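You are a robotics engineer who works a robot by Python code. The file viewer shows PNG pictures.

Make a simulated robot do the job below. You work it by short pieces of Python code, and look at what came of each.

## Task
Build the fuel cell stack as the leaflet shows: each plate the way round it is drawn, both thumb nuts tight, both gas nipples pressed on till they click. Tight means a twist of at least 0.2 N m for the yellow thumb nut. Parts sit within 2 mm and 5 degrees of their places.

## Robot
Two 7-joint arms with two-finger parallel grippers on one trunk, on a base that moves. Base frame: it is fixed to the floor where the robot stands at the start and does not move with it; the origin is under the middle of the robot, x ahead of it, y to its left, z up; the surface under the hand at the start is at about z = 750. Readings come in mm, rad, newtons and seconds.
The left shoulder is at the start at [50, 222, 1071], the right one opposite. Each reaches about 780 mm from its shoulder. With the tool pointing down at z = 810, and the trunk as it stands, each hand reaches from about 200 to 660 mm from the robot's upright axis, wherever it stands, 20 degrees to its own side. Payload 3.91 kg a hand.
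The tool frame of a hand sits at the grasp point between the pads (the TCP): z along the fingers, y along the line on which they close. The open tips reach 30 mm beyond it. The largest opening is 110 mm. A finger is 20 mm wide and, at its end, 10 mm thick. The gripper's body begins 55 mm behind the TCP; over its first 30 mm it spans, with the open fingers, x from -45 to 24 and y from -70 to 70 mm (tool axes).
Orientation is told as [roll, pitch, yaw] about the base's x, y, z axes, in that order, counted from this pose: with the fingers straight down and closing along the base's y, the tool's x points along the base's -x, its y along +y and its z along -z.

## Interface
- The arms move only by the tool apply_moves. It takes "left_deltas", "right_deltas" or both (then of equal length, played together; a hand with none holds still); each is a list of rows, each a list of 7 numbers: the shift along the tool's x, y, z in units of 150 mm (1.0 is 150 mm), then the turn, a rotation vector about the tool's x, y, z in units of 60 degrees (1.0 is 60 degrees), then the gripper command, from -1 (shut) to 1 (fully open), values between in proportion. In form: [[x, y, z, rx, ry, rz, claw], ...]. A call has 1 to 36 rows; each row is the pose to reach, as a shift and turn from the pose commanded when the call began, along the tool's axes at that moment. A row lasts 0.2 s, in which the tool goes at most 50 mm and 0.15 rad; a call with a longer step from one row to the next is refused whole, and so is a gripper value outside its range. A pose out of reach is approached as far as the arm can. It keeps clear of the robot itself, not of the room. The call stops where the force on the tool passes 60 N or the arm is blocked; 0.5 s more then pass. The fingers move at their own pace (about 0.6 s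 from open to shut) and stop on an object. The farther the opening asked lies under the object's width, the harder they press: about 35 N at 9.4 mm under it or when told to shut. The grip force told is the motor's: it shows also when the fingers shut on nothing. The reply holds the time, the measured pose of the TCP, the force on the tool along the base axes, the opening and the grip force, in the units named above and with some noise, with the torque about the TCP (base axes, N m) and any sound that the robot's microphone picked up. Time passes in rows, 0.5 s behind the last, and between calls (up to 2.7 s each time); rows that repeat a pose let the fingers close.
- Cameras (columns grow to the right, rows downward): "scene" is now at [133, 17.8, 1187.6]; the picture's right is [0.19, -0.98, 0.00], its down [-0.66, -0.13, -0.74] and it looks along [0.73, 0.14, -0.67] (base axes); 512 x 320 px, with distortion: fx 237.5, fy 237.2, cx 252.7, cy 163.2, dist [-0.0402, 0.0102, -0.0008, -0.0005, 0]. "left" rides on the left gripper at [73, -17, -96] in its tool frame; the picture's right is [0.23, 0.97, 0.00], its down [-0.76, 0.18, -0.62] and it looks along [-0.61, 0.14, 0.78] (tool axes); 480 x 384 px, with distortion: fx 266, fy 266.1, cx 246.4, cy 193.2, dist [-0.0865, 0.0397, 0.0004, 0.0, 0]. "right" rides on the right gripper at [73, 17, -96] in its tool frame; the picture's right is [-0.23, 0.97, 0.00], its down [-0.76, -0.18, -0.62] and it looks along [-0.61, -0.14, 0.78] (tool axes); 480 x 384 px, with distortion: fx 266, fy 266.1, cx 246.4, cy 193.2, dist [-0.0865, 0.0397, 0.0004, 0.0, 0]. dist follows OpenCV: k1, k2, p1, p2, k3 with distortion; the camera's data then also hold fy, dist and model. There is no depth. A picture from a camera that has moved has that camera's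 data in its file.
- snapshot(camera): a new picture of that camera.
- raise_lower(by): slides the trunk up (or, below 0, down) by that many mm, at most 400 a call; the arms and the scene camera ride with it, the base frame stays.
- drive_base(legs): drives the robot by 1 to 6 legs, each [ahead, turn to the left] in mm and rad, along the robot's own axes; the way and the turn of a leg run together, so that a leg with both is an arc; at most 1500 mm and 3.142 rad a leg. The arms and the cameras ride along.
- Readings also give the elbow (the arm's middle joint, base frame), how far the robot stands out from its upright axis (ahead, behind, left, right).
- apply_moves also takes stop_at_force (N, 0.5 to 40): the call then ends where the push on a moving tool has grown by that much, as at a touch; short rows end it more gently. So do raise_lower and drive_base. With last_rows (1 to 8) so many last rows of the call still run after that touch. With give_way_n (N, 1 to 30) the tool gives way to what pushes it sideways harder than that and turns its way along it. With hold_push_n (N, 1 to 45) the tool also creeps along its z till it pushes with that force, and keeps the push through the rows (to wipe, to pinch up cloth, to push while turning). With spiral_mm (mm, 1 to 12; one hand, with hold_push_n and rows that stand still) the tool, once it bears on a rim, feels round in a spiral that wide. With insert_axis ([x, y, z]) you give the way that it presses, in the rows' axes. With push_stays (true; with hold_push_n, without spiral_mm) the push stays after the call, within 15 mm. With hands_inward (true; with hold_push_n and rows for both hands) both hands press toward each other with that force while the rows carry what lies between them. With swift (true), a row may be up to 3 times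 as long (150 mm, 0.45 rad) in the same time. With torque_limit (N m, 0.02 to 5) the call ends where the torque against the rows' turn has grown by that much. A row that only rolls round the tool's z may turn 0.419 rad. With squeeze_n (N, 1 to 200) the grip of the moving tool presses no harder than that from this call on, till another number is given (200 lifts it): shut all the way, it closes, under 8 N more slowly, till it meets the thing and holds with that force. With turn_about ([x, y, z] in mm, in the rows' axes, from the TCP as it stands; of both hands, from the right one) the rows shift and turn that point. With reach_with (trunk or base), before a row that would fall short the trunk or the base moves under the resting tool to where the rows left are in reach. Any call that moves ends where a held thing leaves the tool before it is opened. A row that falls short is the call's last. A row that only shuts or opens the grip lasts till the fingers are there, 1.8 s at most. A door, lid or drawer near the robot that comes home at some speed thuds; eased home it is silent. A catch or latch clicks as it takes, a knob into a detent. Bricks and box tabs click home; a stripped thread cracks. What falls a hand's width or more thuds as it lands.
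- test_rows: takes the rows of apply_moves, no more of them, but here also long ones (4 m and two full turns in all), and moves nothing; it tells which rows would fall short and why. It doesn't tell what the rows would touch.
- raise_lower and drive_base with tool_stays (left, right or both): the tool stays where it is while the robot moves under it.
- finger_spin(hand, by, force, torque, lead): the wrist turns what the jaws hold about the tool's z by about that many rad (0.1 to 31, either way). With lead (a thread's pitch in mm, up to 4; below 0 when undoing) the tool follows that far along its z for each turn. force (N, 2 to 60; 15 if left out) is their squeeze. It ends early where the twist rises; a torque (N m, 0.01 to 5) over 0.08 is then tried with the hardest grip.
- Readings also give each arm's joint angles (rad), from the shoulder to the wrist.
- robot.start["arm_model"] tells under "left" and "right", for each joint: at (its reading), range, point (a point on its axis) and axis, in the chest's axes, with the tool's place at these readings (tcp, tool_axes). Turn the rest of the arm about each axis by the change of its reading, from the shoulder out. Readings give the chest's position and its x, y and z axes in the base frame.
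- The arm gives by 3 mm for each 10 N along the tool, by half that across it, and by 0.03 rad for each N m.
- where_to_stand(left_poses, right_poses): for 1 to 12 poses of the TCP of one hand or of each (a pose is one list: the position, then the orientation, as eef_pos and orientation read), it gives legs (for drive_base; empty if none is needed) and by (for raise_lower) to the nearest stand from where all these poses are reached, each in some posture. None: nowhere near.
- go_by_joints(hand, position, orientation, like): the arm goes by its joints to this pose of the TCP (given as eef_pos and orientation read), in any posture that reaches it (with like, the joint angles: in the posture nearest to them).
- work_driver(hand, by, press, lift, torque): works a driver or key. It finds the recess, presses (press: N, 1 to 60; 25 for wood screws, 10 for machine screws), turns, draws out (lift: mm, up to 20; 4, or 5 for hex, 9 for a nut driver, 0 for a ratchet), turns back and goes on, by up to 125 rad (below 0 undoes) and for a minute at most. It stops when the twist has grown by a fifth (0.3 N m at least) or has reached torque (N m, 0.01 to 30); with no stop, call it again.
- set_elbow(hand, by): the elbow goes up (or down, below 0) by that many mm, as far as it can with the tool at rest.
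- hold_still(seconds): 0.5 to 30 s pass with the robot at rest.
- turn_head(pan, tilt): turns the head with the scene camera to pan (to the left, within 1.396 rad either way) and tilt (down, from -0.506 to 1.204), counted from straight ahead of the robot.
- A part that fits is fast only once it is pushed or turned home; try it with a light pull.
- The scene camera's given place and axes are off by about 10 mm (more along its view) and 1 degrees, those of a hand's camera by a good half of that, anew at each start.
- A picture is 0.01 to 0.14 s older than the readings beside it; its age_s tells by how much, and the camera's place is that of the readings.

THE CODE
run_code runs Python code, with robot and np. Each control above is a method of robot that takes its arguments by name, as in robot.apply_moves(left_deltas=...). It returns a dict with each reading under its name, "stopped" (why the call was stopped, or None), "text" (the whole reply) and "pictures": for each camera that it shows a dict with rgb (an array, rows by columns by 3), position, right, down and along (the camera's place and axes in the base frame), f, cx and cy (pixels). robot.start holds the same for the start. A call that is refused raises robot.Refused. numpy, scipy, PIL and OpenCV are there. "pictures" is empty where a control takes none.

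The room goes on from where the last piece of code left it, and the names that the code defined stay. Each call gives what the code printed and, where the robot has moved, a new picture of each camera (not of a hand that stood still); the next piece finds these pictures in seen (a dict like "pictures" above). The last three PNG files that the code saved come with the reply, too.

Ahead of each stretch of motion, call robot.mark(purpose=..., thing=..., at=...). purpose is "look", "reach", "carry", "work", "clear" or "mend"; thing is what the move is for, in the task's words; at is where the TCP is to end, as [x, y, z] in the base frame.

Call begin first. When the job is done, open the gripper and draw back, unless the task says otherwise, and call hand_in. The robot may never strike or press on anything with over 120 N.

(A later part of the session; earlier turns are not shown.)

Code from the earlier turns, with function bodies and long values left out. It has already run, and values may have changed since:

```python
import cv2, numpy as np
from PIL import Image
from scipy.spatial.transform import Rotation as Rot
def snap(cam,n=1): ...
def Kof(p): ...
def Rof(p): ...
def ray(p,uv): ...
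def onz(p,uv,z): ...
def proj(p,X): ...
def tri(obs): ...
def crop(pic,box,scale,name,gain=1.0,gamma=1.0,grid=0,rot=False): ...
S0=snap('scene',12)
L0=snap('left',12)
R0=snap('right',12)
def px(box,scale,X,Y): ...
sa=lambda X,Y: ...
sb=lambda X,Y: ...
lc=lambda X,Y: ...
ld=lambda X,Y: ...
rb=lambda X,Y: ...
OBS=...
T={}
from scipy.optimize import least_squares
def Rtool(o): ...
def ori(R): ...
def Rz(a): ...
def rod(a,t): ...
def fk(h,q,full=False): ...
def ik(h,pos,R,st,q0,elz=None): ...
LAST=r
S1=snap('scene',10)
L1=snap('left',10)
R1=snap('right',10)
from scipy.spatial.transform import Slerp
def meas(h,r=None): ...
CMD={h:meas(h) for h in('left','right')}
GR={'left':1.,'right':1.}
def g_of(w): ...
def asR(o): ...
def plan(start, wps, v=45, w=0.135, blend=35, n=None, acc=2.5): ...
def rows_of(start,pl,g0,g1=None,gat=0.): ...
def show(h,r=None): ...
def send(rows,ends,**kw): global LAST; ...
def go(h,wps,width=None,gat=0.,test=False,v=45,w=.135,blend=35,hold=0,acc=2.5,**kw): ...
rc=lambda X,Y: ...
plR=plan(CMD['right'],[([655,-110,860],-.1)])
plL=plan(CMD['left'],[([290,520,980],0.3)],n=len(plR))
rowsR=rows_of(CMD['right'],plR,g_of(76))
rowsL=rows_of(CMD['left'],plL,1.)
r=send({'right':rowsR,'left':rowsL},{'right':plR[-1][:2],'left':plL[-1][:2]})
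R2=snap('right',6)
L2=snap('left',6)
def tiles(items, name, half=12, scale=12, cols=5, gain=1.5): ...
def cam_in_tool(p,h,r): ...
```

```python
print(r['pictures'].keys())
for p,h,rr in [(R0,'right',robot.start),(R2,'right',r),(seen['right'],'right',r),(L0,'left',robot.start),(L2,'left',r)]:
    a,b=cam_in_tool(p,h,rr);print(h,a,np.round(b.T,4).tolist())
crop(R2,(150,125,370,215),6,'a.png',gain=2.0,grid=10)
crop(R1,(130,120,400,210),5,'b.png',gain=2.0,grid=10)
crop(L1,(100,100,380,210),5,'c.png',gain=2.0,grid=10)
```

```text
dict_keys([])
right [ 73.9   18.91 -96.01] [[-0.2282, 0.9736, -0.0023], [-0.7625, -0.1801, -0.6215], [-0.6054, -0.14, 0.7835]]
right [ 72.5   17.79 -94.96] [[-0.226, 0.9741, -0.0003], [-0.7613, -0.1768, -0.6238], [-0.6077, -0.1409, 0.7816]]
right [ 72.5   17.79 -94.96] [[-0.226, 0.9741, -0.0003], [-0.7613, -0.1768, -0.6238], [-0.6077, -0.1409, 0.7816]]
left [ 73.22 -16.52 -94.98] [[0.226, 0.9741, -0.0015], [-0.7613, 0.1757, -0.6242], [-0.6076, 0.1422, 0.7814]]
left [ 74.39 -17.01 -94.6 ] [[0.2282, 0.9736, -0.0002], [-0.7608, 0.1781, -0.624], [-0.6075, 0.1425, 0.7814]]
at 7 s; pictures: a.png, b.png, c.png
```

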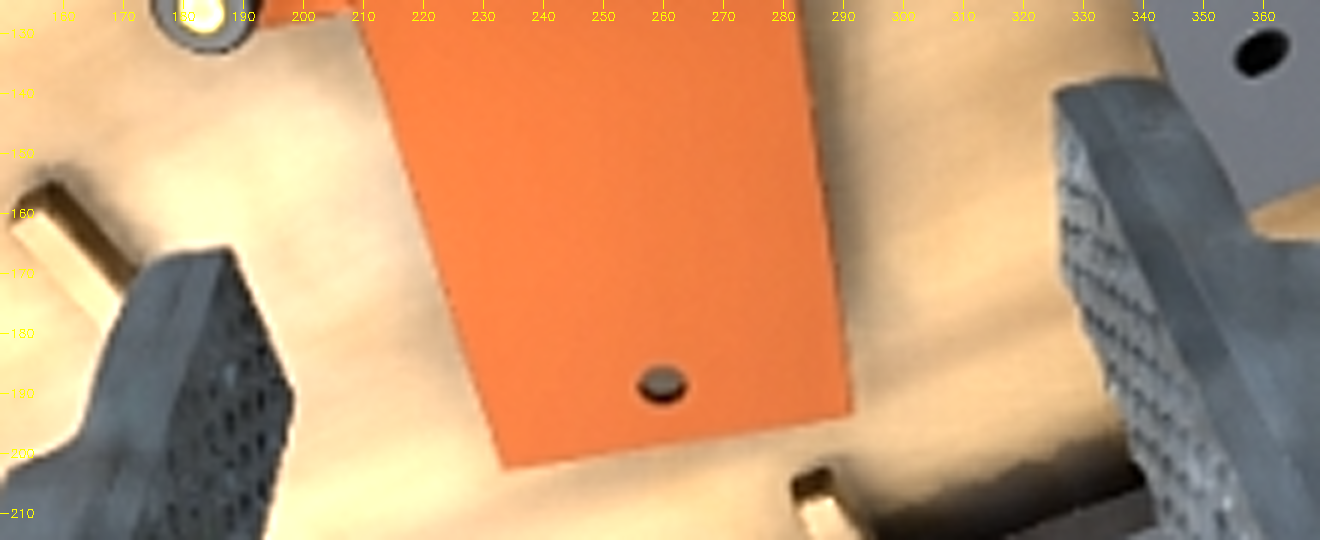

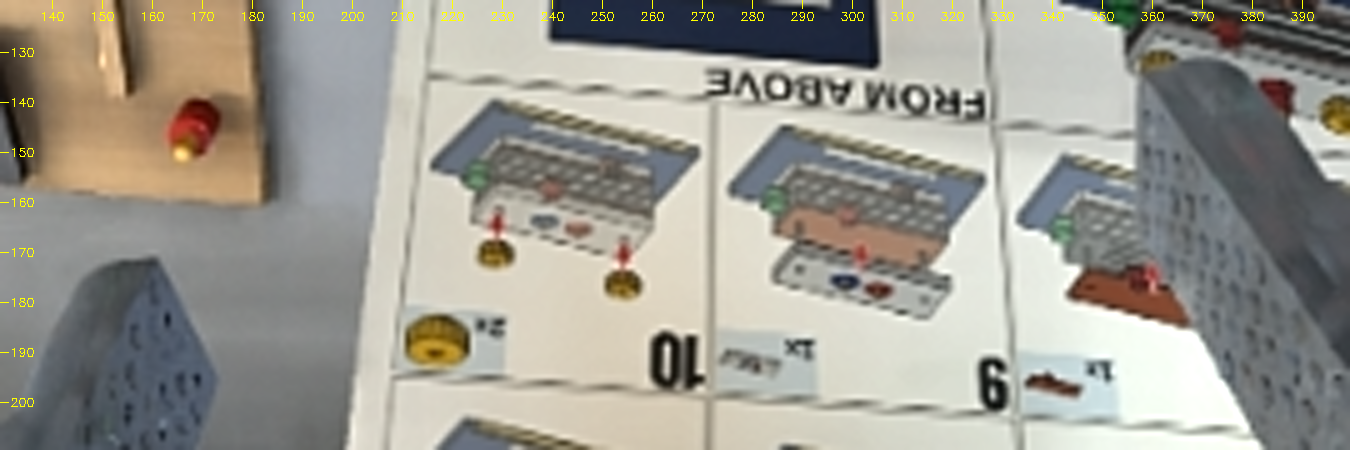

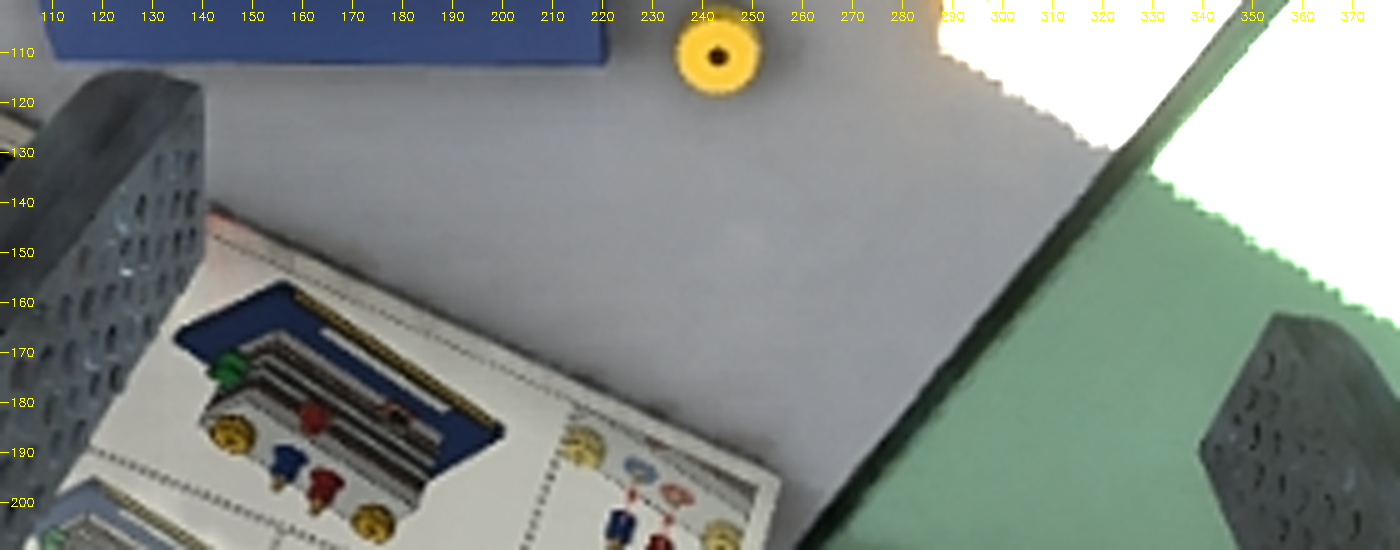

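```python
def orth(M):
    U,_,V=np.linalg.svd(M);return U@V
NOM={'right':(np.array([73.,17,-96]),orth(np.array([[-0.227,0.974,0],[-0.7615,-0.1775,-0.6233],[-0.607,-0.1415,0.782]]).T)),
     'left':(np.array([73.,-17,-96]),orth(np.array([[0.227,0.974,0],[-0.7615,0.1775,-0.6233],[-0.607,0.1415,0.782]]).T)),
     'scene':(np.zeros(3),np.eye(3))}
HE={k:np.zeros(6) for k in NOM}
PICS={}
def reg(name,p,h,r=None):
    Rc=orth(Rof(p))@NOM[h][1].T;tc=p['position']-Rc@NOM[h][0]
    p['Tcam']=(tc.copy(),Rc.copy())
    if r is not None and h!='scene':
        t,R=meas(h,r);p['Tread']=(t,R);tc=(tc+t)/2;Rc=orth(Rc+R);p['w']=r[h+'_width'];p['q']=r[h+'_joint angles']
    p['T']=(tc,Rc);p['h']=h;p['name']=name;p['d']=np.zeros(6);PICS[name]=p;return p
def rv(v): return cv2.Rodrigues(np.array(v,float))[0]
def camT(h,he=None):
    he=HE[h] if he is None else he
    return NOM[h][0]+he[:3],rv(he[3:])@NOM[h][1]
def toolpose(p,d=None):
    d=p['d'] if d is None else d
    return p['T'][0]+d[:3],rv(d[3:])@p['T'][1]
def C(p,tool=False):
    a,B=camT(p['h'])
    if not tool:
        t,R=toolpose(p);a=t+R@a;B=R@B
    q=dict(p);q['position']=a;q['right'],q['down'],q['along']=B.T;return q
def pj(p,c):
    x=c[:,0]/c[:,2];y=c[:,1]/c[:,2];k1,k2,p1,p2,_=p['dist'];r2=x*x+y*y;f=1+k1*r2+k2*r2*r2
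    return np.c_[p['f']*(x*f+2*p1*x*y+p2*(r2+2*x*x))+p['cx'],p['fy']*(y*f+p1*(r2+2*y*y)+2*p2*x*y)+p['cy']]
def blob(p,uv,rad,ret=False):
    im=p.get('rgbf',p['rgb']).astype(np.float32);uv=np.array(uv,float);s=6;half=rad*1.8+1.5
    for it in range(2):
        n=int(2*half*s);M=np.array([[1/s,0,uv[0]-half],[0,1/s,uv[1]-half]])
        c=cv2.warpAffine(im,M,(n,n),flags=cv2.INTER_LINEAR|cv2.WARP_INVERSE_MAP,borderMode=cv2.BORDER_REPLICATE)
        yy,xx=np.mgrid[:n,:n];rr=np.hypot(xx/s-half,yy/s-half)
        bg=np.median(c[(rr>rad*1.3+.7)&(rr<half)],0);d=np.linalg.norm(c-bg,axis=2)
        th=np.median(d[rr<rad*.55])*.5;m=((d>th)&(rr<half)).astype(np.uint8)
        _,lab=cv2.connectedComponents(m);l=np.bincount(lab[(rr<rad*.7)&(m>0)]).argmax();m=(lab==l).astype(np.uint8)
        cs,_=cv2.findContours(m,cv2.RETR_EXTERNAL,cv2.CHAIN_APPROX_NONE);hull=cv2.convexHull(cs[0]);mo=cv2.moments(hull)
        o=uv-half;uv=o+np.array([mo['m10'],mo['m01']])/mo['m00']/s
    return (uv,cs[0][:,0]/s+o) if ret else uv
rd={'left_eef_pos':[366.2,359.9,1076.3],'left_orientation':[0,.001,.503],'right_eef_pos':[588.2,182.8,1073.3],'right_orientation':[0,-.001,.502],'left_width':110,'right_width':110,'left_joint angles':None,'right_joint angles':None}
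for n,p,h,rr in [('S0',S0,'scene',None),('S1',S1,'scene',None),('R0',R0,'right',robot.start),('R1',R1,'right',rd),('R2',R2,'right',r),('L0',L0,'left',robot.start),('L1',L1,'left',rd),('L2',L2,'left',r)]:reg(n,p,h,rr)
TIPS={'right':[(1,-38.05,(187.5,165.7)),(-1,-38.05,(198.5,189.8)),(1,38.05,(325,139.8)),(-1,38.05,(326.5,169.8)),(1,-55,(160.7,170.9)),(-1,-55,(173.1,195.1)),(1,55,(356.9,133.9)),(-1,55,(357.1,166.5))],
      'left':[(1,-55,(140.1,116.3)),(-1,-55,(140.3,151.5)),(1,55,(354.7,162.1)),(-1,55,(339.3,189.5))]}
for h,p in(('right',R0),('left',L0)):
    for sx,y,uv in TIPS[h]:print(h,sx,y,proj(C(p,True),[10*sx,y,30])-uv,onz(C(p,True),uv,30))
r2=lambda X,Y:(R2,px((0,0),3,X,Y));l2=lambda X,Y:(L2,px((0,0),3,X,Y));l1=lambda X,Y:(L1,px((70,0),5,X,Y))
def add(k,*o):OBS.setdefault(k,[]).extend(o)
add('cuBnear',r2(697,204));add('cuBfar',r2(781,567));add('fp1R',r2(1081,401));add('fp2R',r2(922,719));add('fp2L',r2(1236,614));add('topfar',r2(335,747));add('topnear',r2(75,554),sb(1007,351));add('cuRL',r2(564,819))
add('nut1',l1(868,556));add('nut2',l1(1138,493),l2(511,300))
HOLES=['mea1L','mea1R','mea2L','mea2R','fp3L','fp3R','fp1L','fp1R','fp2L','fp2R','cuBnear','cuBfar','cuRL','topfar','topnear','nut1','nut2']
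it=[]
for k in HOLES:
    X,_=tri(OBS[k]);T[k]=X;new=[]
    for p,uv in OBS[k]:
        rad=3.2*p['f']/((X-p['position'])@p['along']);u=blob(p,uv,rad)
        if np.linalg.norm(u-uv)>.8:print('far',k,p['name'],u-uv);u=np.array(uv)
        new.append((p,u));it.append((p,u,k+' '+p['name']))
    OBS[k]=new
tiles(it,'a.png',half=8,scale=9,cols=10,gain=1.3)
crop(S1,(270,110,512,250),6,'b.png',gain=1.3,grid=10)
crop(S1,(40,150,240,270),7,'c.png',gain=1.3,grid=10)
```

```text
right 1 -38.05 [-12.86 -10.45] [  1.96 -33.57  30.  ]
right -1 -38.05 [-10.87  -5.99] [-15.73 -33.26  30.  ]
right 1 38.05 [-10.17 -14.04] [ 0.84 42.72 30.  ]
right -1 38.05 [ -8.93 -11.09] [-18.56  42.58  30.  ]
right 1 -55 [-14.04  -9.46] [  2.24 -49.9   30.  ]
right -1 -55 [-11.7   -6.11] [-16.05 -49.91  30.  ]
right 1 55 [ -8.52 -14.84] [ 0.67 59.4  30.  ]
right -1 55 [ -8.65 -13.62] [-20.18  59.93  30.  ]
left 1 -55 [4.32 2.76] [ 11.03 -57.16  30.  ]
left -1 -55 [4.05 1.38] [ -9.61 -57.2   30.  ]
left 1 55 [-8.56 -0.66] [10.76 59.97 30.  ]
left -1 55 [-7.9  -0.51] [-9.25 59.9  30.  ]
far cuBnear L0 [1.86 2.13]
far cuBfar S0 [ 0.26 -1.56]
far cuRL R2 [0.26 0.91]
at 7 s; pictures: a.png, b.png, c.png
```

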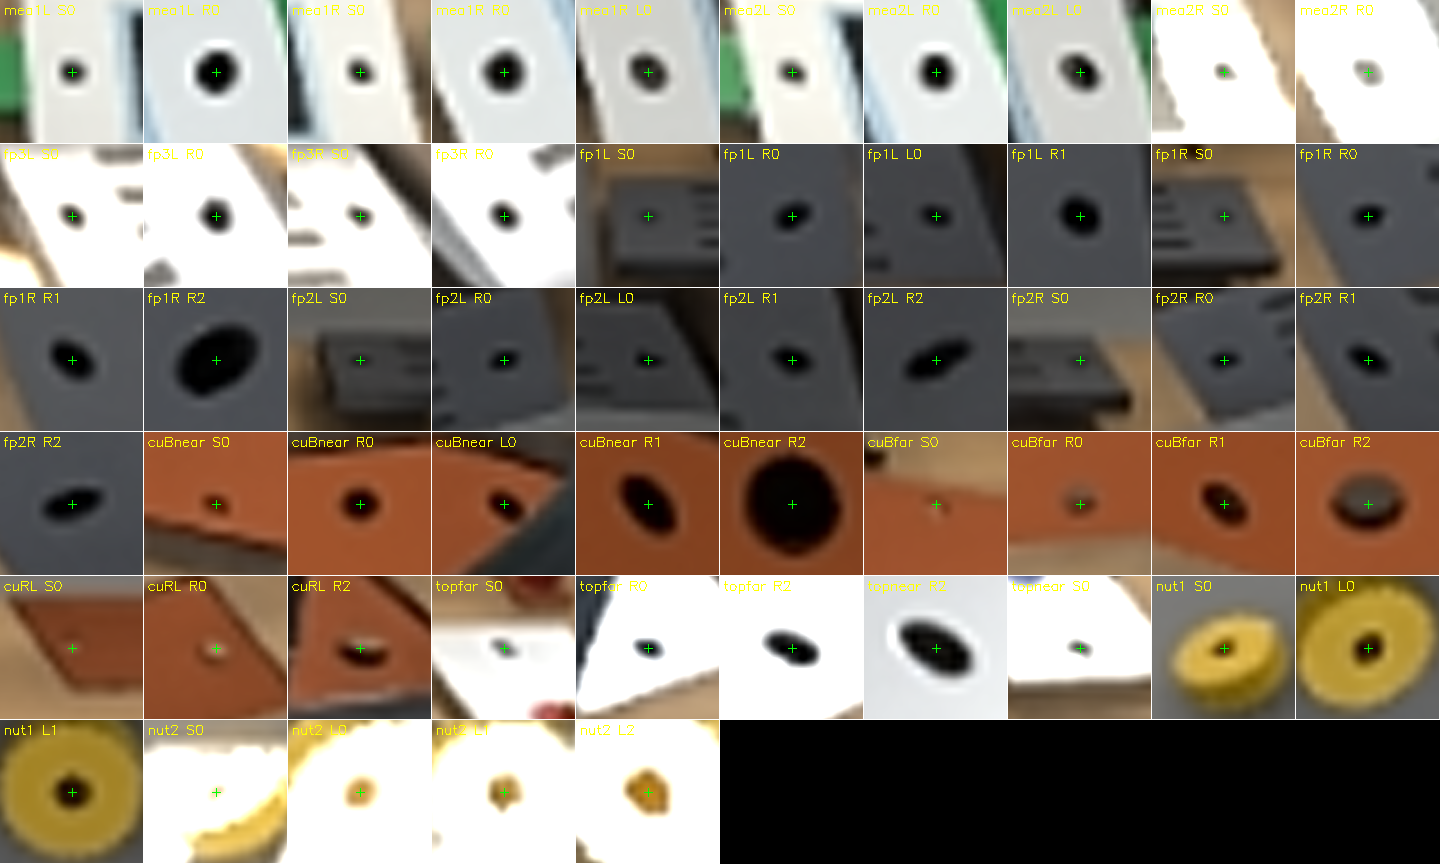

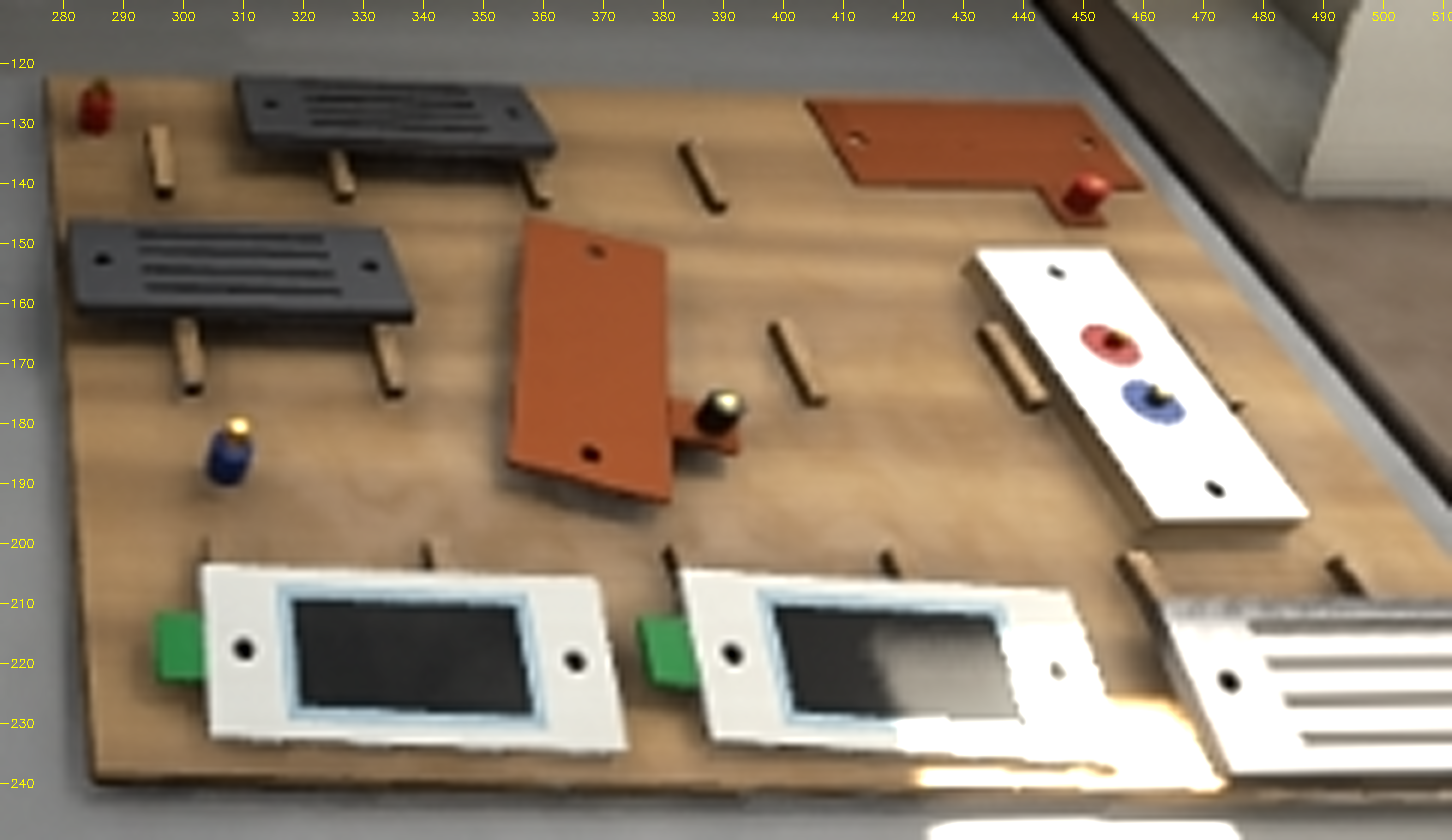

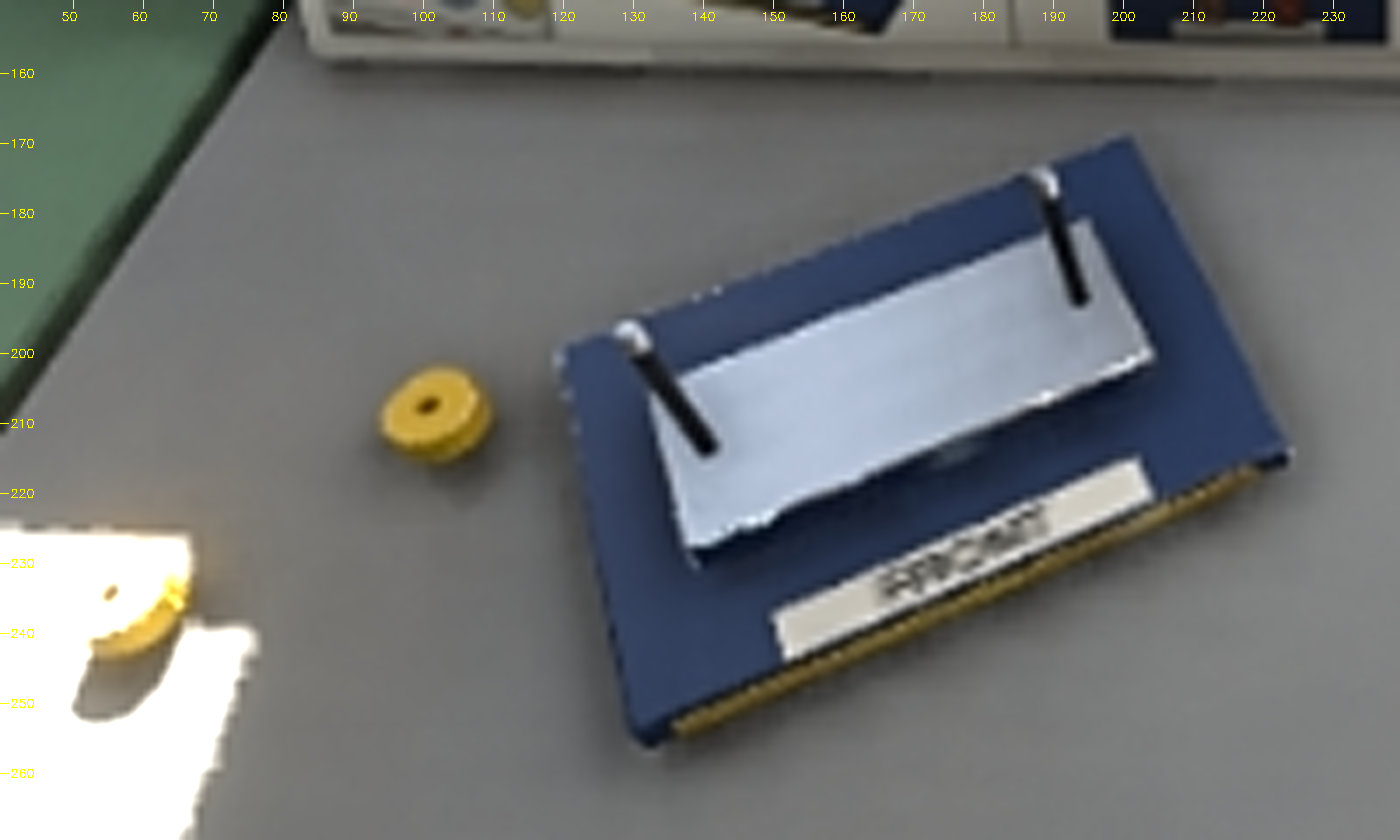

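```python
s1=lambda X,Y:(S1,px((270,110),6,X,Y));s2=lambda X,Y:(S1,px((40,150),7,X,Y))
def addb(k,o,R=3.2):
    p,uv=o;X=T.get(k);X=onz(p,uv,772) if X is None else X
    u=blob(p,uv,R*p['f']/((X-p['position'])@p['along']))
    if np.linalg.norm(u-uv)>.8:print('far',k,p['name'],u-uv);u=np.array(uv)
    add(k,(p,u))
for k,o in {'mea1L':s1(244,649),'mea1R':s1(575,661),'mea2L':s1(732,653),'mea2R':s1(1058,670),'fp3L':s1(1229,681),'fp1L':s1(103,259),'fp1R':s1(370,265),'fp2L':s1(270,104),'fp2R':s1(513,112),'cuBnear':s1(591,454),'cuBfar':s1(597,250),'topfar':s1(1056,272),'topnear':s1(1215,489),'nut1':s2(428,405),'nut2':s2(111,592)}.items():addb(k,o)
add('cuRL',s1(856,137));add('cuRR',s1(1089,141),rb(437,895))
add('trayFL',s1(94,775));add('trayBL',s1(46,78))
add('endFL',s2(689,551),l1(647,263),l2(81,217));add('endFR',s2(1156,354),l1(180,260));add('endBR',s2(1088,218),l1(232,460));add('endBL',l1(663,462),l2(168,356))
add('baseBL',s2(553,348),l1(757,565),l2(283,412));add('baseBR',s2(1129,134),l1(205,559))
add('lab1',s2(772,612),l1(595,167),ld(634,203),sa(796,511),l2(19,153));add('lab2',s2(1138,457),l1(226,165),ld(345,341),sa(1140,372));add('lab3',s2(1155,498),l1(213,104),ld(324,303),sa(1155,406));add('lab4',s2(785,661),l1(591,106),ld(615,161),sa(808,547))
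for k in['rodL_base','rodR_base','rodL_tip','rodR_tip','bluetip','redtip']:OBS.pop(k)
crop(R1,(260,0,480,90),6,'a.png',gain=1.6,grid=10)
SAMEZ=[['mea1L','mea1R','mea2L','mea2R'],['fp1L','fp1R','fp2L','fp2R','fp3L','fp3R'],['cuBnear','cuBfar','cuRL','cuRR'],['topfar','topnear'],['nut1','nut2'],['trayFL','trayBL'],['endFL','endFR','endBL','endBR'],['baseBL','baseBR','lab1','lab2','lab3','lab4']]
PAIRS=[('mea1L','mea1R'),('mea2L','mea2R'),('fp1L','fp1R'),('fp2L','fp2R'),('fp3L','fp3R'),('cuBnear','cuBfar'),('cuRL','cuRR'),('topfar','topnear')]
EX=np.array([10.,30.,0.,104.])
def ba(usetips=True,verbose=True):
    global EX
    keys=[k for k in OBS if len(OBS[k])>1];names=sorted({p['name'] for k in keys for p,_ in OBS[k]});hs=list(NOM)
    for k in keys:
        if k not in T:T[k]=tri([(C(p),uv) for p,uv in OBS[k]])[0]
    by={n:([i for i,k in enumerate(keys) for p,_ in OBS[k] if p['name']==n],np.array([uv for k in keys for p,uv in OBS[k] if p['name']==n])) for n in names}
    x0=np.r_[np.concatenate([HE[h] for h in hs]),EX,np.concatenate([PICS[n]['d'] for n in names]),np.concatenate([T[k] for k in keys])]
    ki={k:i for i,k in enumerate(keys)};o=22+6*len(names)
    def f(x,det=False):
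        he=dict(zip(hs,x[:18].reshape(3,6)));ex=x[18:22];ds=x[22:o].reshape(-1,6);X=x[o:].reshape(-1,3);e=[];D={}
        ct={h:camT(h,he[h]) for h in hs}
        for n,d in zip(names,ds):
            p=PICS[n];t,R=toolpose(p,d);a,B=ct[p['h']];res=pj(p,(X[by[n][0]]-t-R@a)@(R@B))-by[n][1];e.append(res.ravel()/.3);D[n]=res
            e.append(d/(np.array([1.5,1.5,1,.002,.002,.003]) if(p['h']=='scene' or n[1:]=='0') else np.array([.5,.5,.5,.001,.001,.001])))
        for h in hs:
            e.append(he[h]/(np.array([5,5,5,.012,.012,.012])*(2 if h=='scene' else 1)))
            if usetips and h in TIPS:
                Y=np.array([[sx*ex[0],y+np.sign(y)*ex[2],ex[1]] for sx,y,_ in TIPS[h]]);a,B=ct[h]
                res=pj(R0,(Y-a)@B)-np.array([t[2] for t in TIPS[h]]);e.append(res.ravel()/.7);D['tip'+h]=res
        e.append((ex-[10,30,0,104])/[.7,.7,.5,5])
        for g in SAMEZ:
            z=X[[ki[k] for k in g if k in ki],2]
            if len(z):e.append((z-z.mean())/.2)
        for a,b in PAIRS:
            if a in ki and b in ki:e.append([(np.linalg.norm(X[ki[a]]-X[ki[b]])-ex[3])/.1])
        return D if det else np.concatenate(e)
    s=least_squares(f,x0,loss='soft_l1',f_scale=2.5,x_scale='jac');x=s.x;sd=np.sqrt(np.diag(np.linalg.pinv(s.jac.T@s.jac)))
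    for i,h in enumerate(hs):
        HE[h]=x[6*i:6*i+6];print(h,HE[h][:3],np.degrees(HE[h][3:]),'sd',sd[6*i:6*i+3],np.degrees(sd[6*i+3:6*i+6]))
    EX=x[18:22];print('EX',EX,sd[18:22]);D=f(x,True)
    for n,d in zip(names,x[22:o].reshape(-1,6)):
        PICS[n]['d']=d
        if verbose:print(n,d[:3],d[3:]*1000,'rms',np.sqrt((D[n]**2).mean()).round(2),'worst',keys[by[n][0][np.abs(D[n]).max(1).argmax()]],np.abs(D[n]).max().round(2))
    if usetips:print('tips',[np.sqrt((D['tip'+h]**2).mean()).round(2) for h in TIPS])
    for k,X,q in zip(keys,x[o:].reshape(-1,3),sd[o:].reshape(-1,3)):
        T[k]=X
        if verbose>1 or verbose is True:print(k,X,q)
ba(False,False);print(T['cuBnear'],T['cuBfar']);ba(True)
```

```text
right [ 8.31 -6.26 -3.45] [ 0.68 -0.   -0.44] sd [2.11 2.03 3.56] [0.12 0.16 0.18]
left [-5.01 -1.66  3.78] [ 0.4  -0.52  0.27] sd [2.02 1.95 3.55] [0.15 0.2  0.18]
scene [-6.4  -0.11 -2.12] [-0.16  0.52  0.24] sd [2.28 3.05 2.85] [0.16 0.18 0.18]
EX [ 10.    30.    -0.   106.13] [0.7  0.7  0.5  0.41]
[ 613.42 -115.78  768.97] [ 718.95 -127.1   769.04]
right [ 8.9  -3.71 -0.58] [ 0.73 -0.08 -0.65] sd [0.78 0.39 1.23] [0.1  0.14 0.12]
left [-3.39  0.89  7.53] [ 0.45 -0.64  0.13] sd [0.66 0.41 1.12] [0.11 0.15 0.1 ]
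scene [-8.41  2.59 -0.25] [-0.12  0.46  0.08] sd [1.64 1.58 1.46] [0.15 0.15 0.13]
EX [  9.63  29.87   0.23 106.22] [0.16 0.69 0.38 0.3 ]
L0 [ 0.36 -0.41 -0.48] [-0.1   0.45  0.98] rms 0.17 worst endBL 0.4
L1 [0.5  0.17 0.32] [ 0.05 -0.69  0.31] rms 0.13 worst endFL 0.4
L2 [-0.39 -0.13 -0.16] [-0.    0.42 -0.3 ] rms 0.24 worst endFL 0.47
R0 [0.98 0.05 0.1 ] [ 0.29 -0.13  0.63] rms 0.14 worst cuRL 0.39
R1 [ 0.01  0.09 -0.1 ] [0.23 0.05 0.28] rms 0.11 worst fp2R 0.26
R2 [-0.24 -0.11  0.05] [-0.13  0.08 -0.48] rms 0.09 worst cuRL 0.22
S0 [-0.23 -0.32  0.05] [ 0.24 -0.04  0.27] rms 0.27 worst cuRL 1.48
S1 [ 0.12  0.49 -0.08] [-0.29  0.03 -0.31] rms 0.16 worst cuRL 0.5
tips [np.float64(0.7), np.float64(0.27)]
endBL [453.84 345.45 771.91] [0.91 0.63 1.57]
endFL [412.37 310.49 771.65] [0.81 0.61 1.57]
endFR [496.59 211.56 771.75] [0.94 0.58 1.57]
baseBL [464.08 388.37 761.18] [0.95 0.69 1.57]
baseBR [580.03 253.2  761.26] [1.13 0.63 1.58]
nut1 [438.17 412.48 762.1 ] [0.98 0.76 1.69]
nut2 [367.55 460.16 762.12] [0.9  0.73 1.68]
mea1L [508.57   3.09 765.56] [0.91 0.59 1.68]
mea1R [ 527.67 -101.39  765.52] [0.92 0.62 1.67]
mea2L [ 541.25 -151.67  765.61] [0.98 0.76 1.68]
mea2R [ 558.06 -256.52  765.49] [1.07 0.92 1.68]
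fp3L [ 563.87 -308.08  768.89] [1.11 1.13 1.61]
fp3R [ 587.79 -411.58  768.97] [1.26 1.32 1.61]
fp1L [666.85  69.92 768.91] [1.03 0.51 1.61]
fp1R [687.62 -34.25 768.85] [1.02 0.54 1.6 ]
fp2L [778.34   9.72 768.96] [1.23 0.61 1.61]
fp2R [796.48 -94.95 769.02] [1.3  0.72 1.61]
cuBnear [ 613.35 -113.27  766.2 ] [0.91 0.57 1.63]
cuBfar [ 719.   -124.28  766.28] [1.1  0.67 1.63]
cuRL [ 817.7  -245.81  766.17] [1.65 1.18 1.64]
topfar [ 750.09 -309.05  767.05] [1.27 1.18 1.7 ]
trayFL [462.03  43.98 753.78] [0.84 0.6  1.73]
trayBL [791.98 110.36 753.76] [1.56 0.65 1.74]
topnear [ 646.71 -333.42  767.08] [1.15 1.25 1.71]
cuRR [ 841.23 -349.39  766.22] [1.77 1.42 1.64]
endBR [538.19 247.66 771.82] [1.07 0.66 1.58]
lab1 [405.04 285.19 761.36] [0.8  0.62 1.57]
lab2 [470.58 208.71 761.25] [0.9  0.59 1.58]
lab3 [459.42 199.71 761.24] [0.88 0.59 1.57]
lab4 [393.98 275.99 761.24] [0.8  0.62 1.58]
at 7 s; pictures: a.png
```

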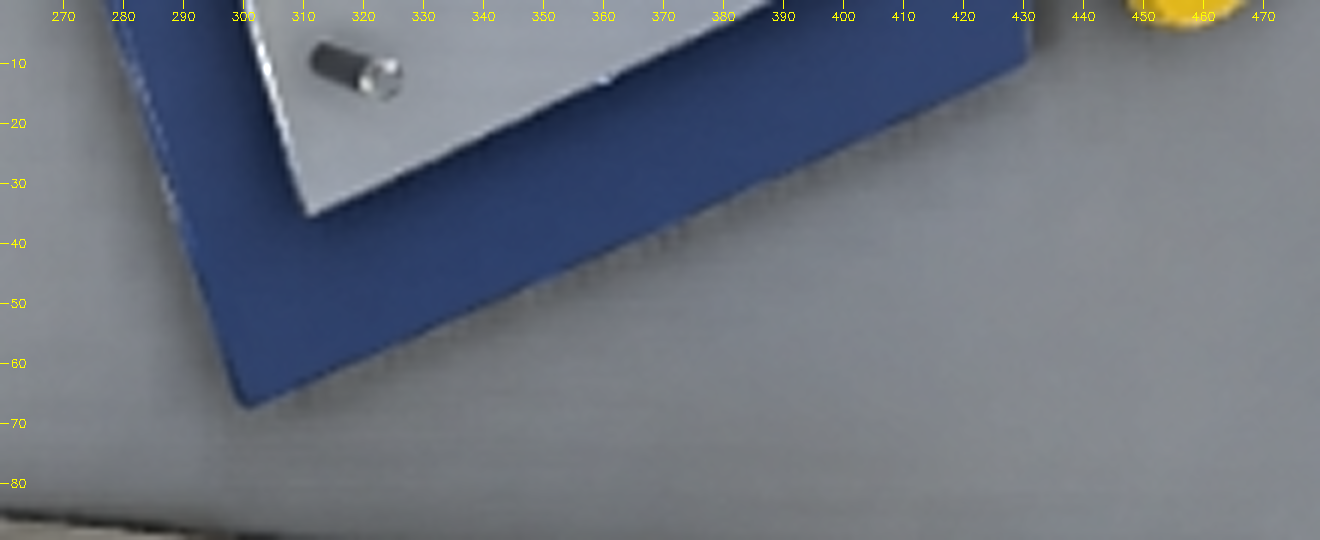

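```python
r1b=lambda X,Y:(R1,px((260,0),6,X,Y))
add('endBR',r1b(307,218));add('baseBR',r1b(247,410));add('baseBL',r1b(1029,62))
OBS['cuRL']=[o for o in OBS['cuRL'] if o[0] is not S0]
def Z(o,z):return onz(C(o[0]),o[1],z)
def TR(*o):return tri([(C(p),uv) for p,uv in o])
def frame(a,b):
    c=(T[a]+T[b])/2;d=T[b]-T[a];return c,np.arctan2(d[1],d[0])
c,th=frame('cuBnear','cuBfar');print(c,th)
for q in [(566,178),(811,120),(876,581),(702,609),(603,308),(627,379),(513,327)]:print(q,Rz(-th)@(Z(r2(*q),766.2)-c))
print('stick',TR(r2(995,195),rc(525,268),s1(392,383),rb(887,512)))
print('stick2',TR(r2(663,703),rc(47,657),s1(720,203),rb(672,768)))
print('terminal',TR(r2(551,380),rb(645,583),s1(727,400)))
print('fp1 corner top/bottom',Z(r2(1010,340),768.9),Z(r2(1002,323),763),Z(r2(1002,323),761))
print('blue',TR(rc(753,122),rb(1022,408),s1(239,425)),'red',TR(rc(998,903),rb(1187,702),lc(937,953)))
print('rodR',TR(r1b(386,80),l1(155,426),ld(405,578),s2(1042,175),sa(1054,96)),'rodL',TR(l1(573,430),ld(738,440),s2(626,327),sa(677,226)))
u,cs=blob(R2,px((0,0),3,697,204),5.5,True);W=onz(C(R2),cs,766.2);print('hole dia',2*np.linalg.norm(W-W.mean(0),axis=1).mean())
crop(R2,(160,30,310,215),6,'a.png',gain=1.5)
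```

```text
[ 666.17 -118.77  766.24] -0.1037619079066878
(566, 178) [-64.86 -27.32  -0.04]
(811, 120) [-64.96  27.78  -0.04]
(876, 581) [63.73 27.64 -0.04]
(702, 609) [ 64.11 -27.42  -0.04]
(603, 308) [-34.67 -28.26  -0.04]
(627, 379) [-15.52 -27.91  -0.04]
(513, 327) [-34.91 -51.69  -0.04]
stick (array([633.43, -46.3 , 761.62]), [np.float64(1.6819953056767019), np.float64(0.6731740472717573), np.float64(2.4211294549547113), np.float64(0.22595999403067832)])
stick2 (array([ 768.56, -182.54,  761.44]), [np.float64(0.2516818568419181), np.float64(0.978659215659871), np.float64(1.1839827428793939), np.float64(0.6106604790975982)])
terminal (array([ 636.55, -157.58,  780.81]), [np.float64(0.45601657981296867), np.float64(0.6929056380055295), np.float64(0.5160595862858509)])
fp1 corner top/bottom [665.43 -50.24 768.9 ] [663.19 -50.46 763.  ] [664.11 -50.06 761.  ]
blue (array([584.3 ,  12.96, 782.95]), [np.float64(0.05940701421032476), np.float64(0.7254478880487326), np.float64(0.7066149655370578)]) red (array([761.62,  83.7 , 778.4 ]), [np.float64(1.0487694592624197), np.float64(0.715250402212412), np.float64(0.7018786143959553)])
rodR (array([508.78, 238.07, 832.17]), [np.float64(0.5965869775889037), np.float64(0.5105923485047617), np.float64(0.7503229210915245), np.float64(0.043799215760104884), np.float64(0.7667901824900155)]) rodL (array([441.13, 319.2 , 830.79]), [np.float64(0.354982048527036), np.float64(0.46313087145179643), np.float64(0.9011568792909714), np.float64(1.0878712574034002)])
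hole dia 6.868808289890979
at 7 s; pictures: a.png
```

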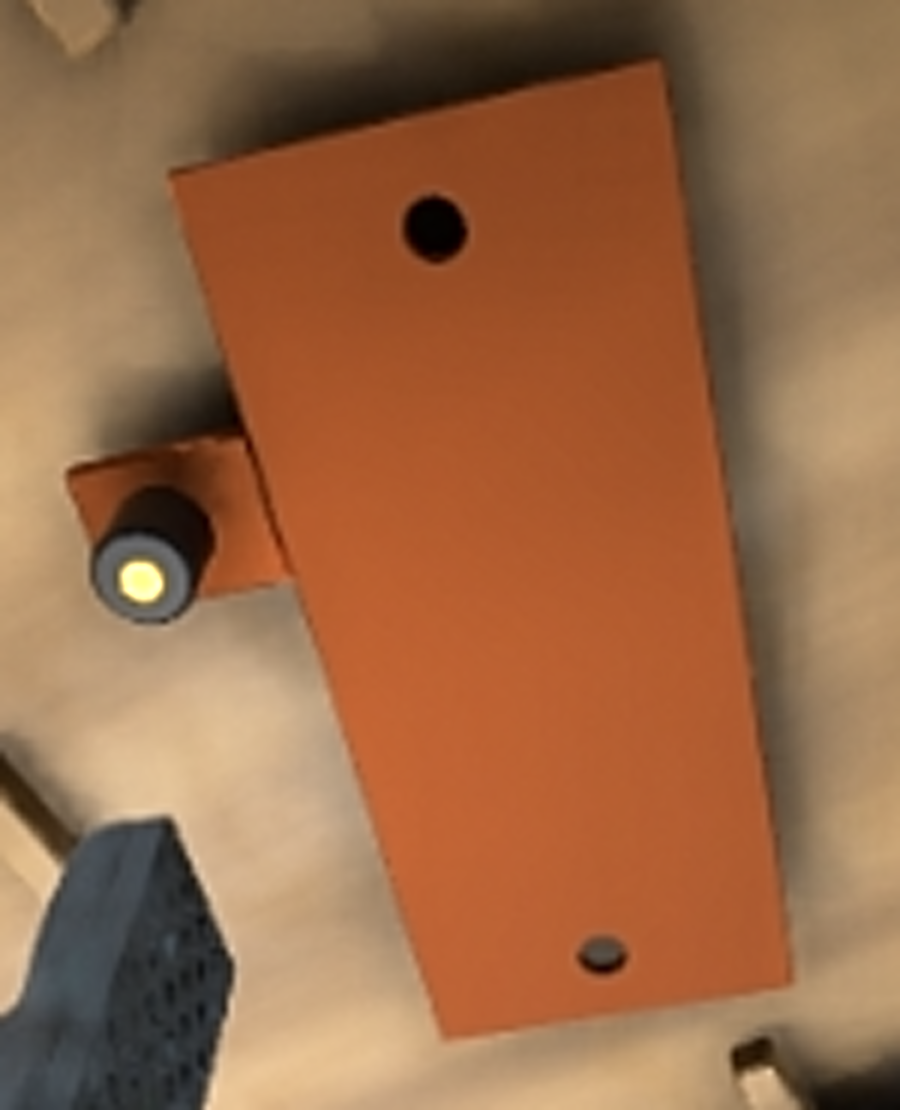

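```python
robot.mark(purpose='reach',thing='copper plate with the black terminal',at=[666.2,-118.8,789])
r=go('right',[([c[0],c[1],828],th,20),([c[0],c[1],789],th)],v=25)
NP={'right':2,'left':2,'scene':1}
def pic(h,n=5):
    NP[h]+=1;nm=h[0].upper()+str(NP[h]);p=reg(nm,snap(h,n),h,LAST);globals()[nm]=p
    if h!='scene':print(nm,'cam-read',p['Tcam'][0]-p['Tread'][0],'T',p['T'][0],np.round(ori(p['T'][1]),4).tolist())
    return p
p=pic('right')
for k in['cuBnear','cuBfar']:
    u0=proj(C(p),T[k]);u=blob(p,u0,3.4*266/((T[k]-C(p)['position'])@p['along']));print(k,u0,u,onz(C(p),u,766.2))
crop(p,(0,0,480,300),3,'a.png',gain=1.3,grid=20)
```

```text
t=8.2 right pos [ 666.2 -117.2  789.1] ori [0.0, 0.001, -0.104] | meas-cmd [0.03 1.57 0.1 ] [0.0, 0.001, -0.0] | F [-1.0, -0.8, 0.1] T [0.0, 0.01, -0.01] w 76.1 gf 0.1 stopped None
    ["right joints allow a turn about the tool's z of: [4.887, -1.047]"]
R3 cam-read [ 0.53  1.84 -0.54] T [ 666.47 -116.28  788.83] [-0.0, 0.0008, -0.1031]
cuBnear [228.44  76.59] [232.05  73.96] [ 612.81 -111.42  766.2 ]
cuBfar [269.01 239.39] [271.29 238.62] [ 718.82 -122.64  766.2 ]
at 8 s; pictures: scene, right, a.png
```

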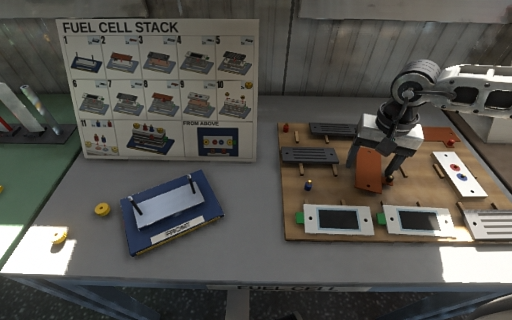

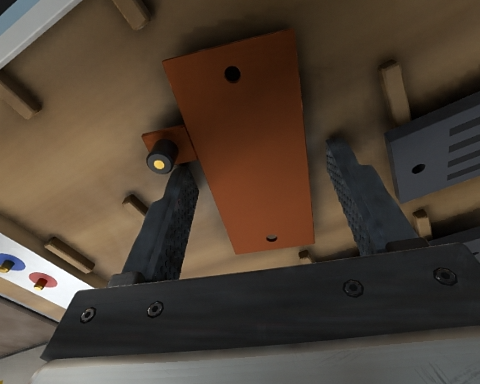

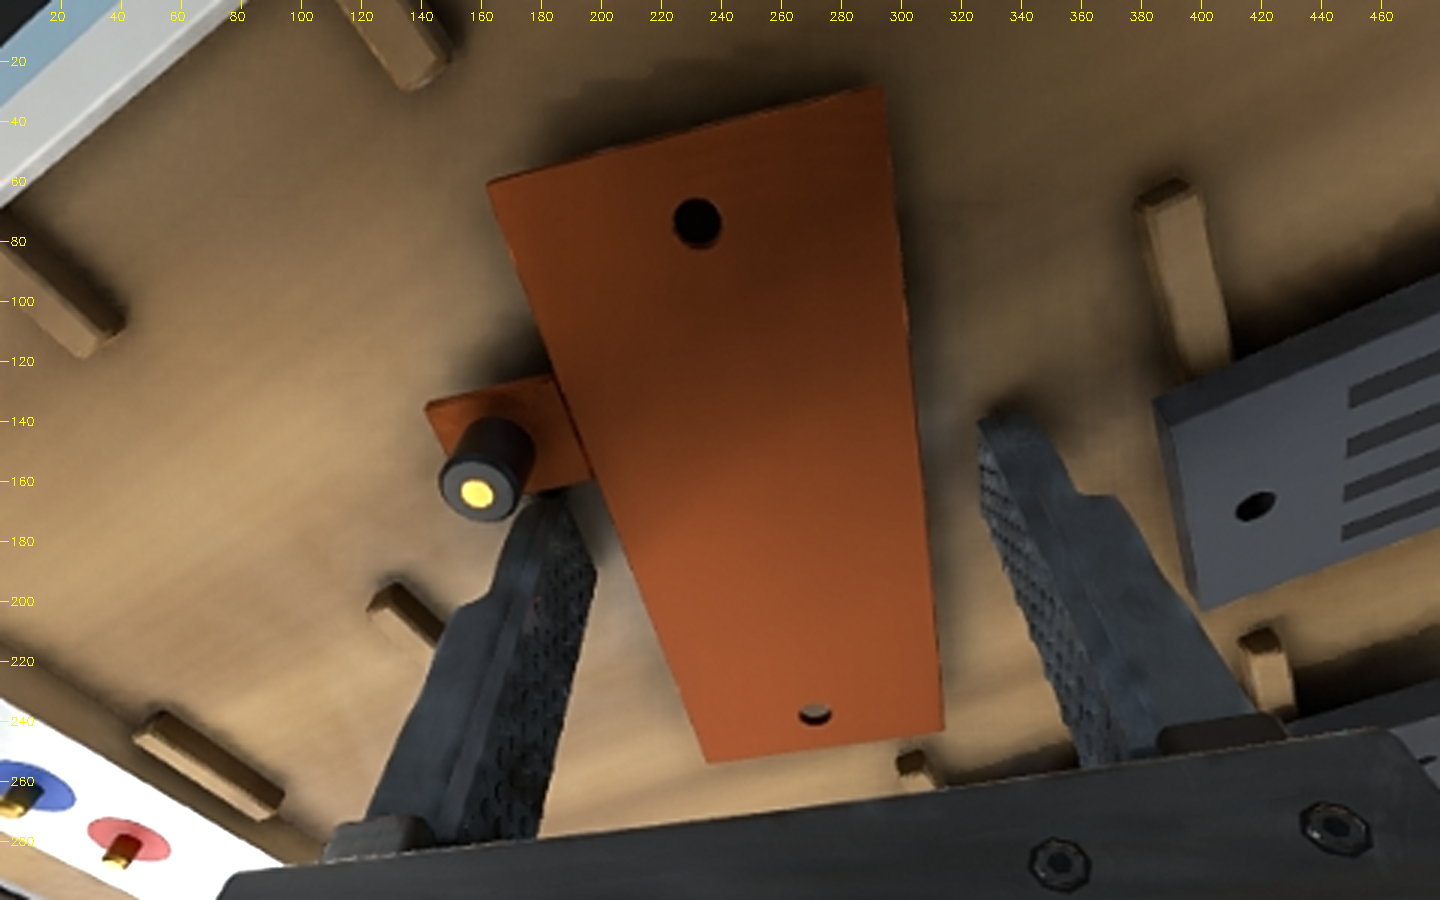

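```python
def pic(h,n=5):
    NP[h]+=1;nm=h[0].upper()+str(NP[h]);p=reg(nm,snap(h,n),h,LAST);globals()[nm]=p
    if h!='scene':
        p['Tcmd']=CMD[h];p['T']=(.45*CMD[h][0]+.35*p['Tread'][0]+.2*p['Tcam'][0],orth(.2*CMD[h][1]+.4*p['Tread'][1]+.4*p['Tcam'][1]))
        print(nm,'read-cmd',p['Tread'][0]-CMD[h][0],'cam-cmd',p['Tcam'][0]-CMD[h][0],'T',p['T'][0],np.round(ori(p['T'][1]),4).tolist())
    return p
R3['T']=(.45*CMD['right'][0]+.35*R3['Tread'][0]+.2*R3['Tcam'][0],R3['T'][1])
def show(h,r=None):
    r=r or LAST
    p,R=meas(h,r)
    print(f"t={r['time']} {h} pos {p} ori {np.round(r[h+'_orientation'],3).tolist()} | meas-cmd {p-CMD[h][0]} {np.round(Rot.from_matrix(R@CMD[h][1].T).as_rotvec(),3).tolist()} | F {r[h+'_ft_force']} T {r[h+'_torque']} w {r[h+'_width']} gf {r[h+'_gripper_force']} stopped {r['stopped']}")
    extra=[l for l in r['text'].split('\n') if not l.startswith(('time','left_','right_','trunk','robot x','stands','chest','head','left joints allow','right joints allow'))]
    if extra:print('   ',extra)
def grip(h,width,n=1,**kw): return send({h:[[0,0,0,0,0,0,g_of(width)]]*n},{h:CMD[h]},**kw)
SC=np.array([475.25,278.8]);STH=-.862
r=grip('right',48)
assert 51<r['right_width']<57
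robot.mark(purpose='carry',thing='copper plate with the black terminal',at=[*SC,800])
wp=[([c[0],c[1],880],th,50),([SC[0]+15,SC[1]-30,900],STH,25),([*SC,876],STH)]
go('right',wp,test=True)
r=go('right',wp)
print(r['right_joint angles'],r['right_elbow'],r['chest position'])
p=pic('right');crop(p,(100,0,400,280),4,'a.png',gain=1.5,grid=20)
```

```text
t=8.7 right pos [ 666.3 -117.2  789. ] ori [0.0, 0.001, -0.104] | meas-cmd [0.13 1.57 0.  ] [0.0, 0.001, -0.0] | F [0.2, 0.4, 0.1] T [0.01, 0.01, 0.0] w 55.6 gf 26.8 stopped None
15 every row is in reach
t=12.3 right pos [475.4 280.2 876.9] ori [-0.003, 0.0, -0.858] | meas-cmd [0.15 1.4  0.9 ] [-0.002, 0.002, 0.004] | F [0.4, 1.1, -2.1] T [0.0, -0.02, -0.01] w 55.6 gf 26.9 stopped None
[1.588, 0.014, -1.606, 1.442, -1.545, 1.541, -0.353] [558.0, 0.8, 1076.9] [154.1, 16.7, 1071.3]
R4 read-cmd [0.15 1.4  0.9 ] cam-cmd [-0.08  1.33  0.37] T [475.29 279.56 876.39] [-0.0026, 0.0005, -0.8598]
at 12 s; pictures: scene, right, a.png
```

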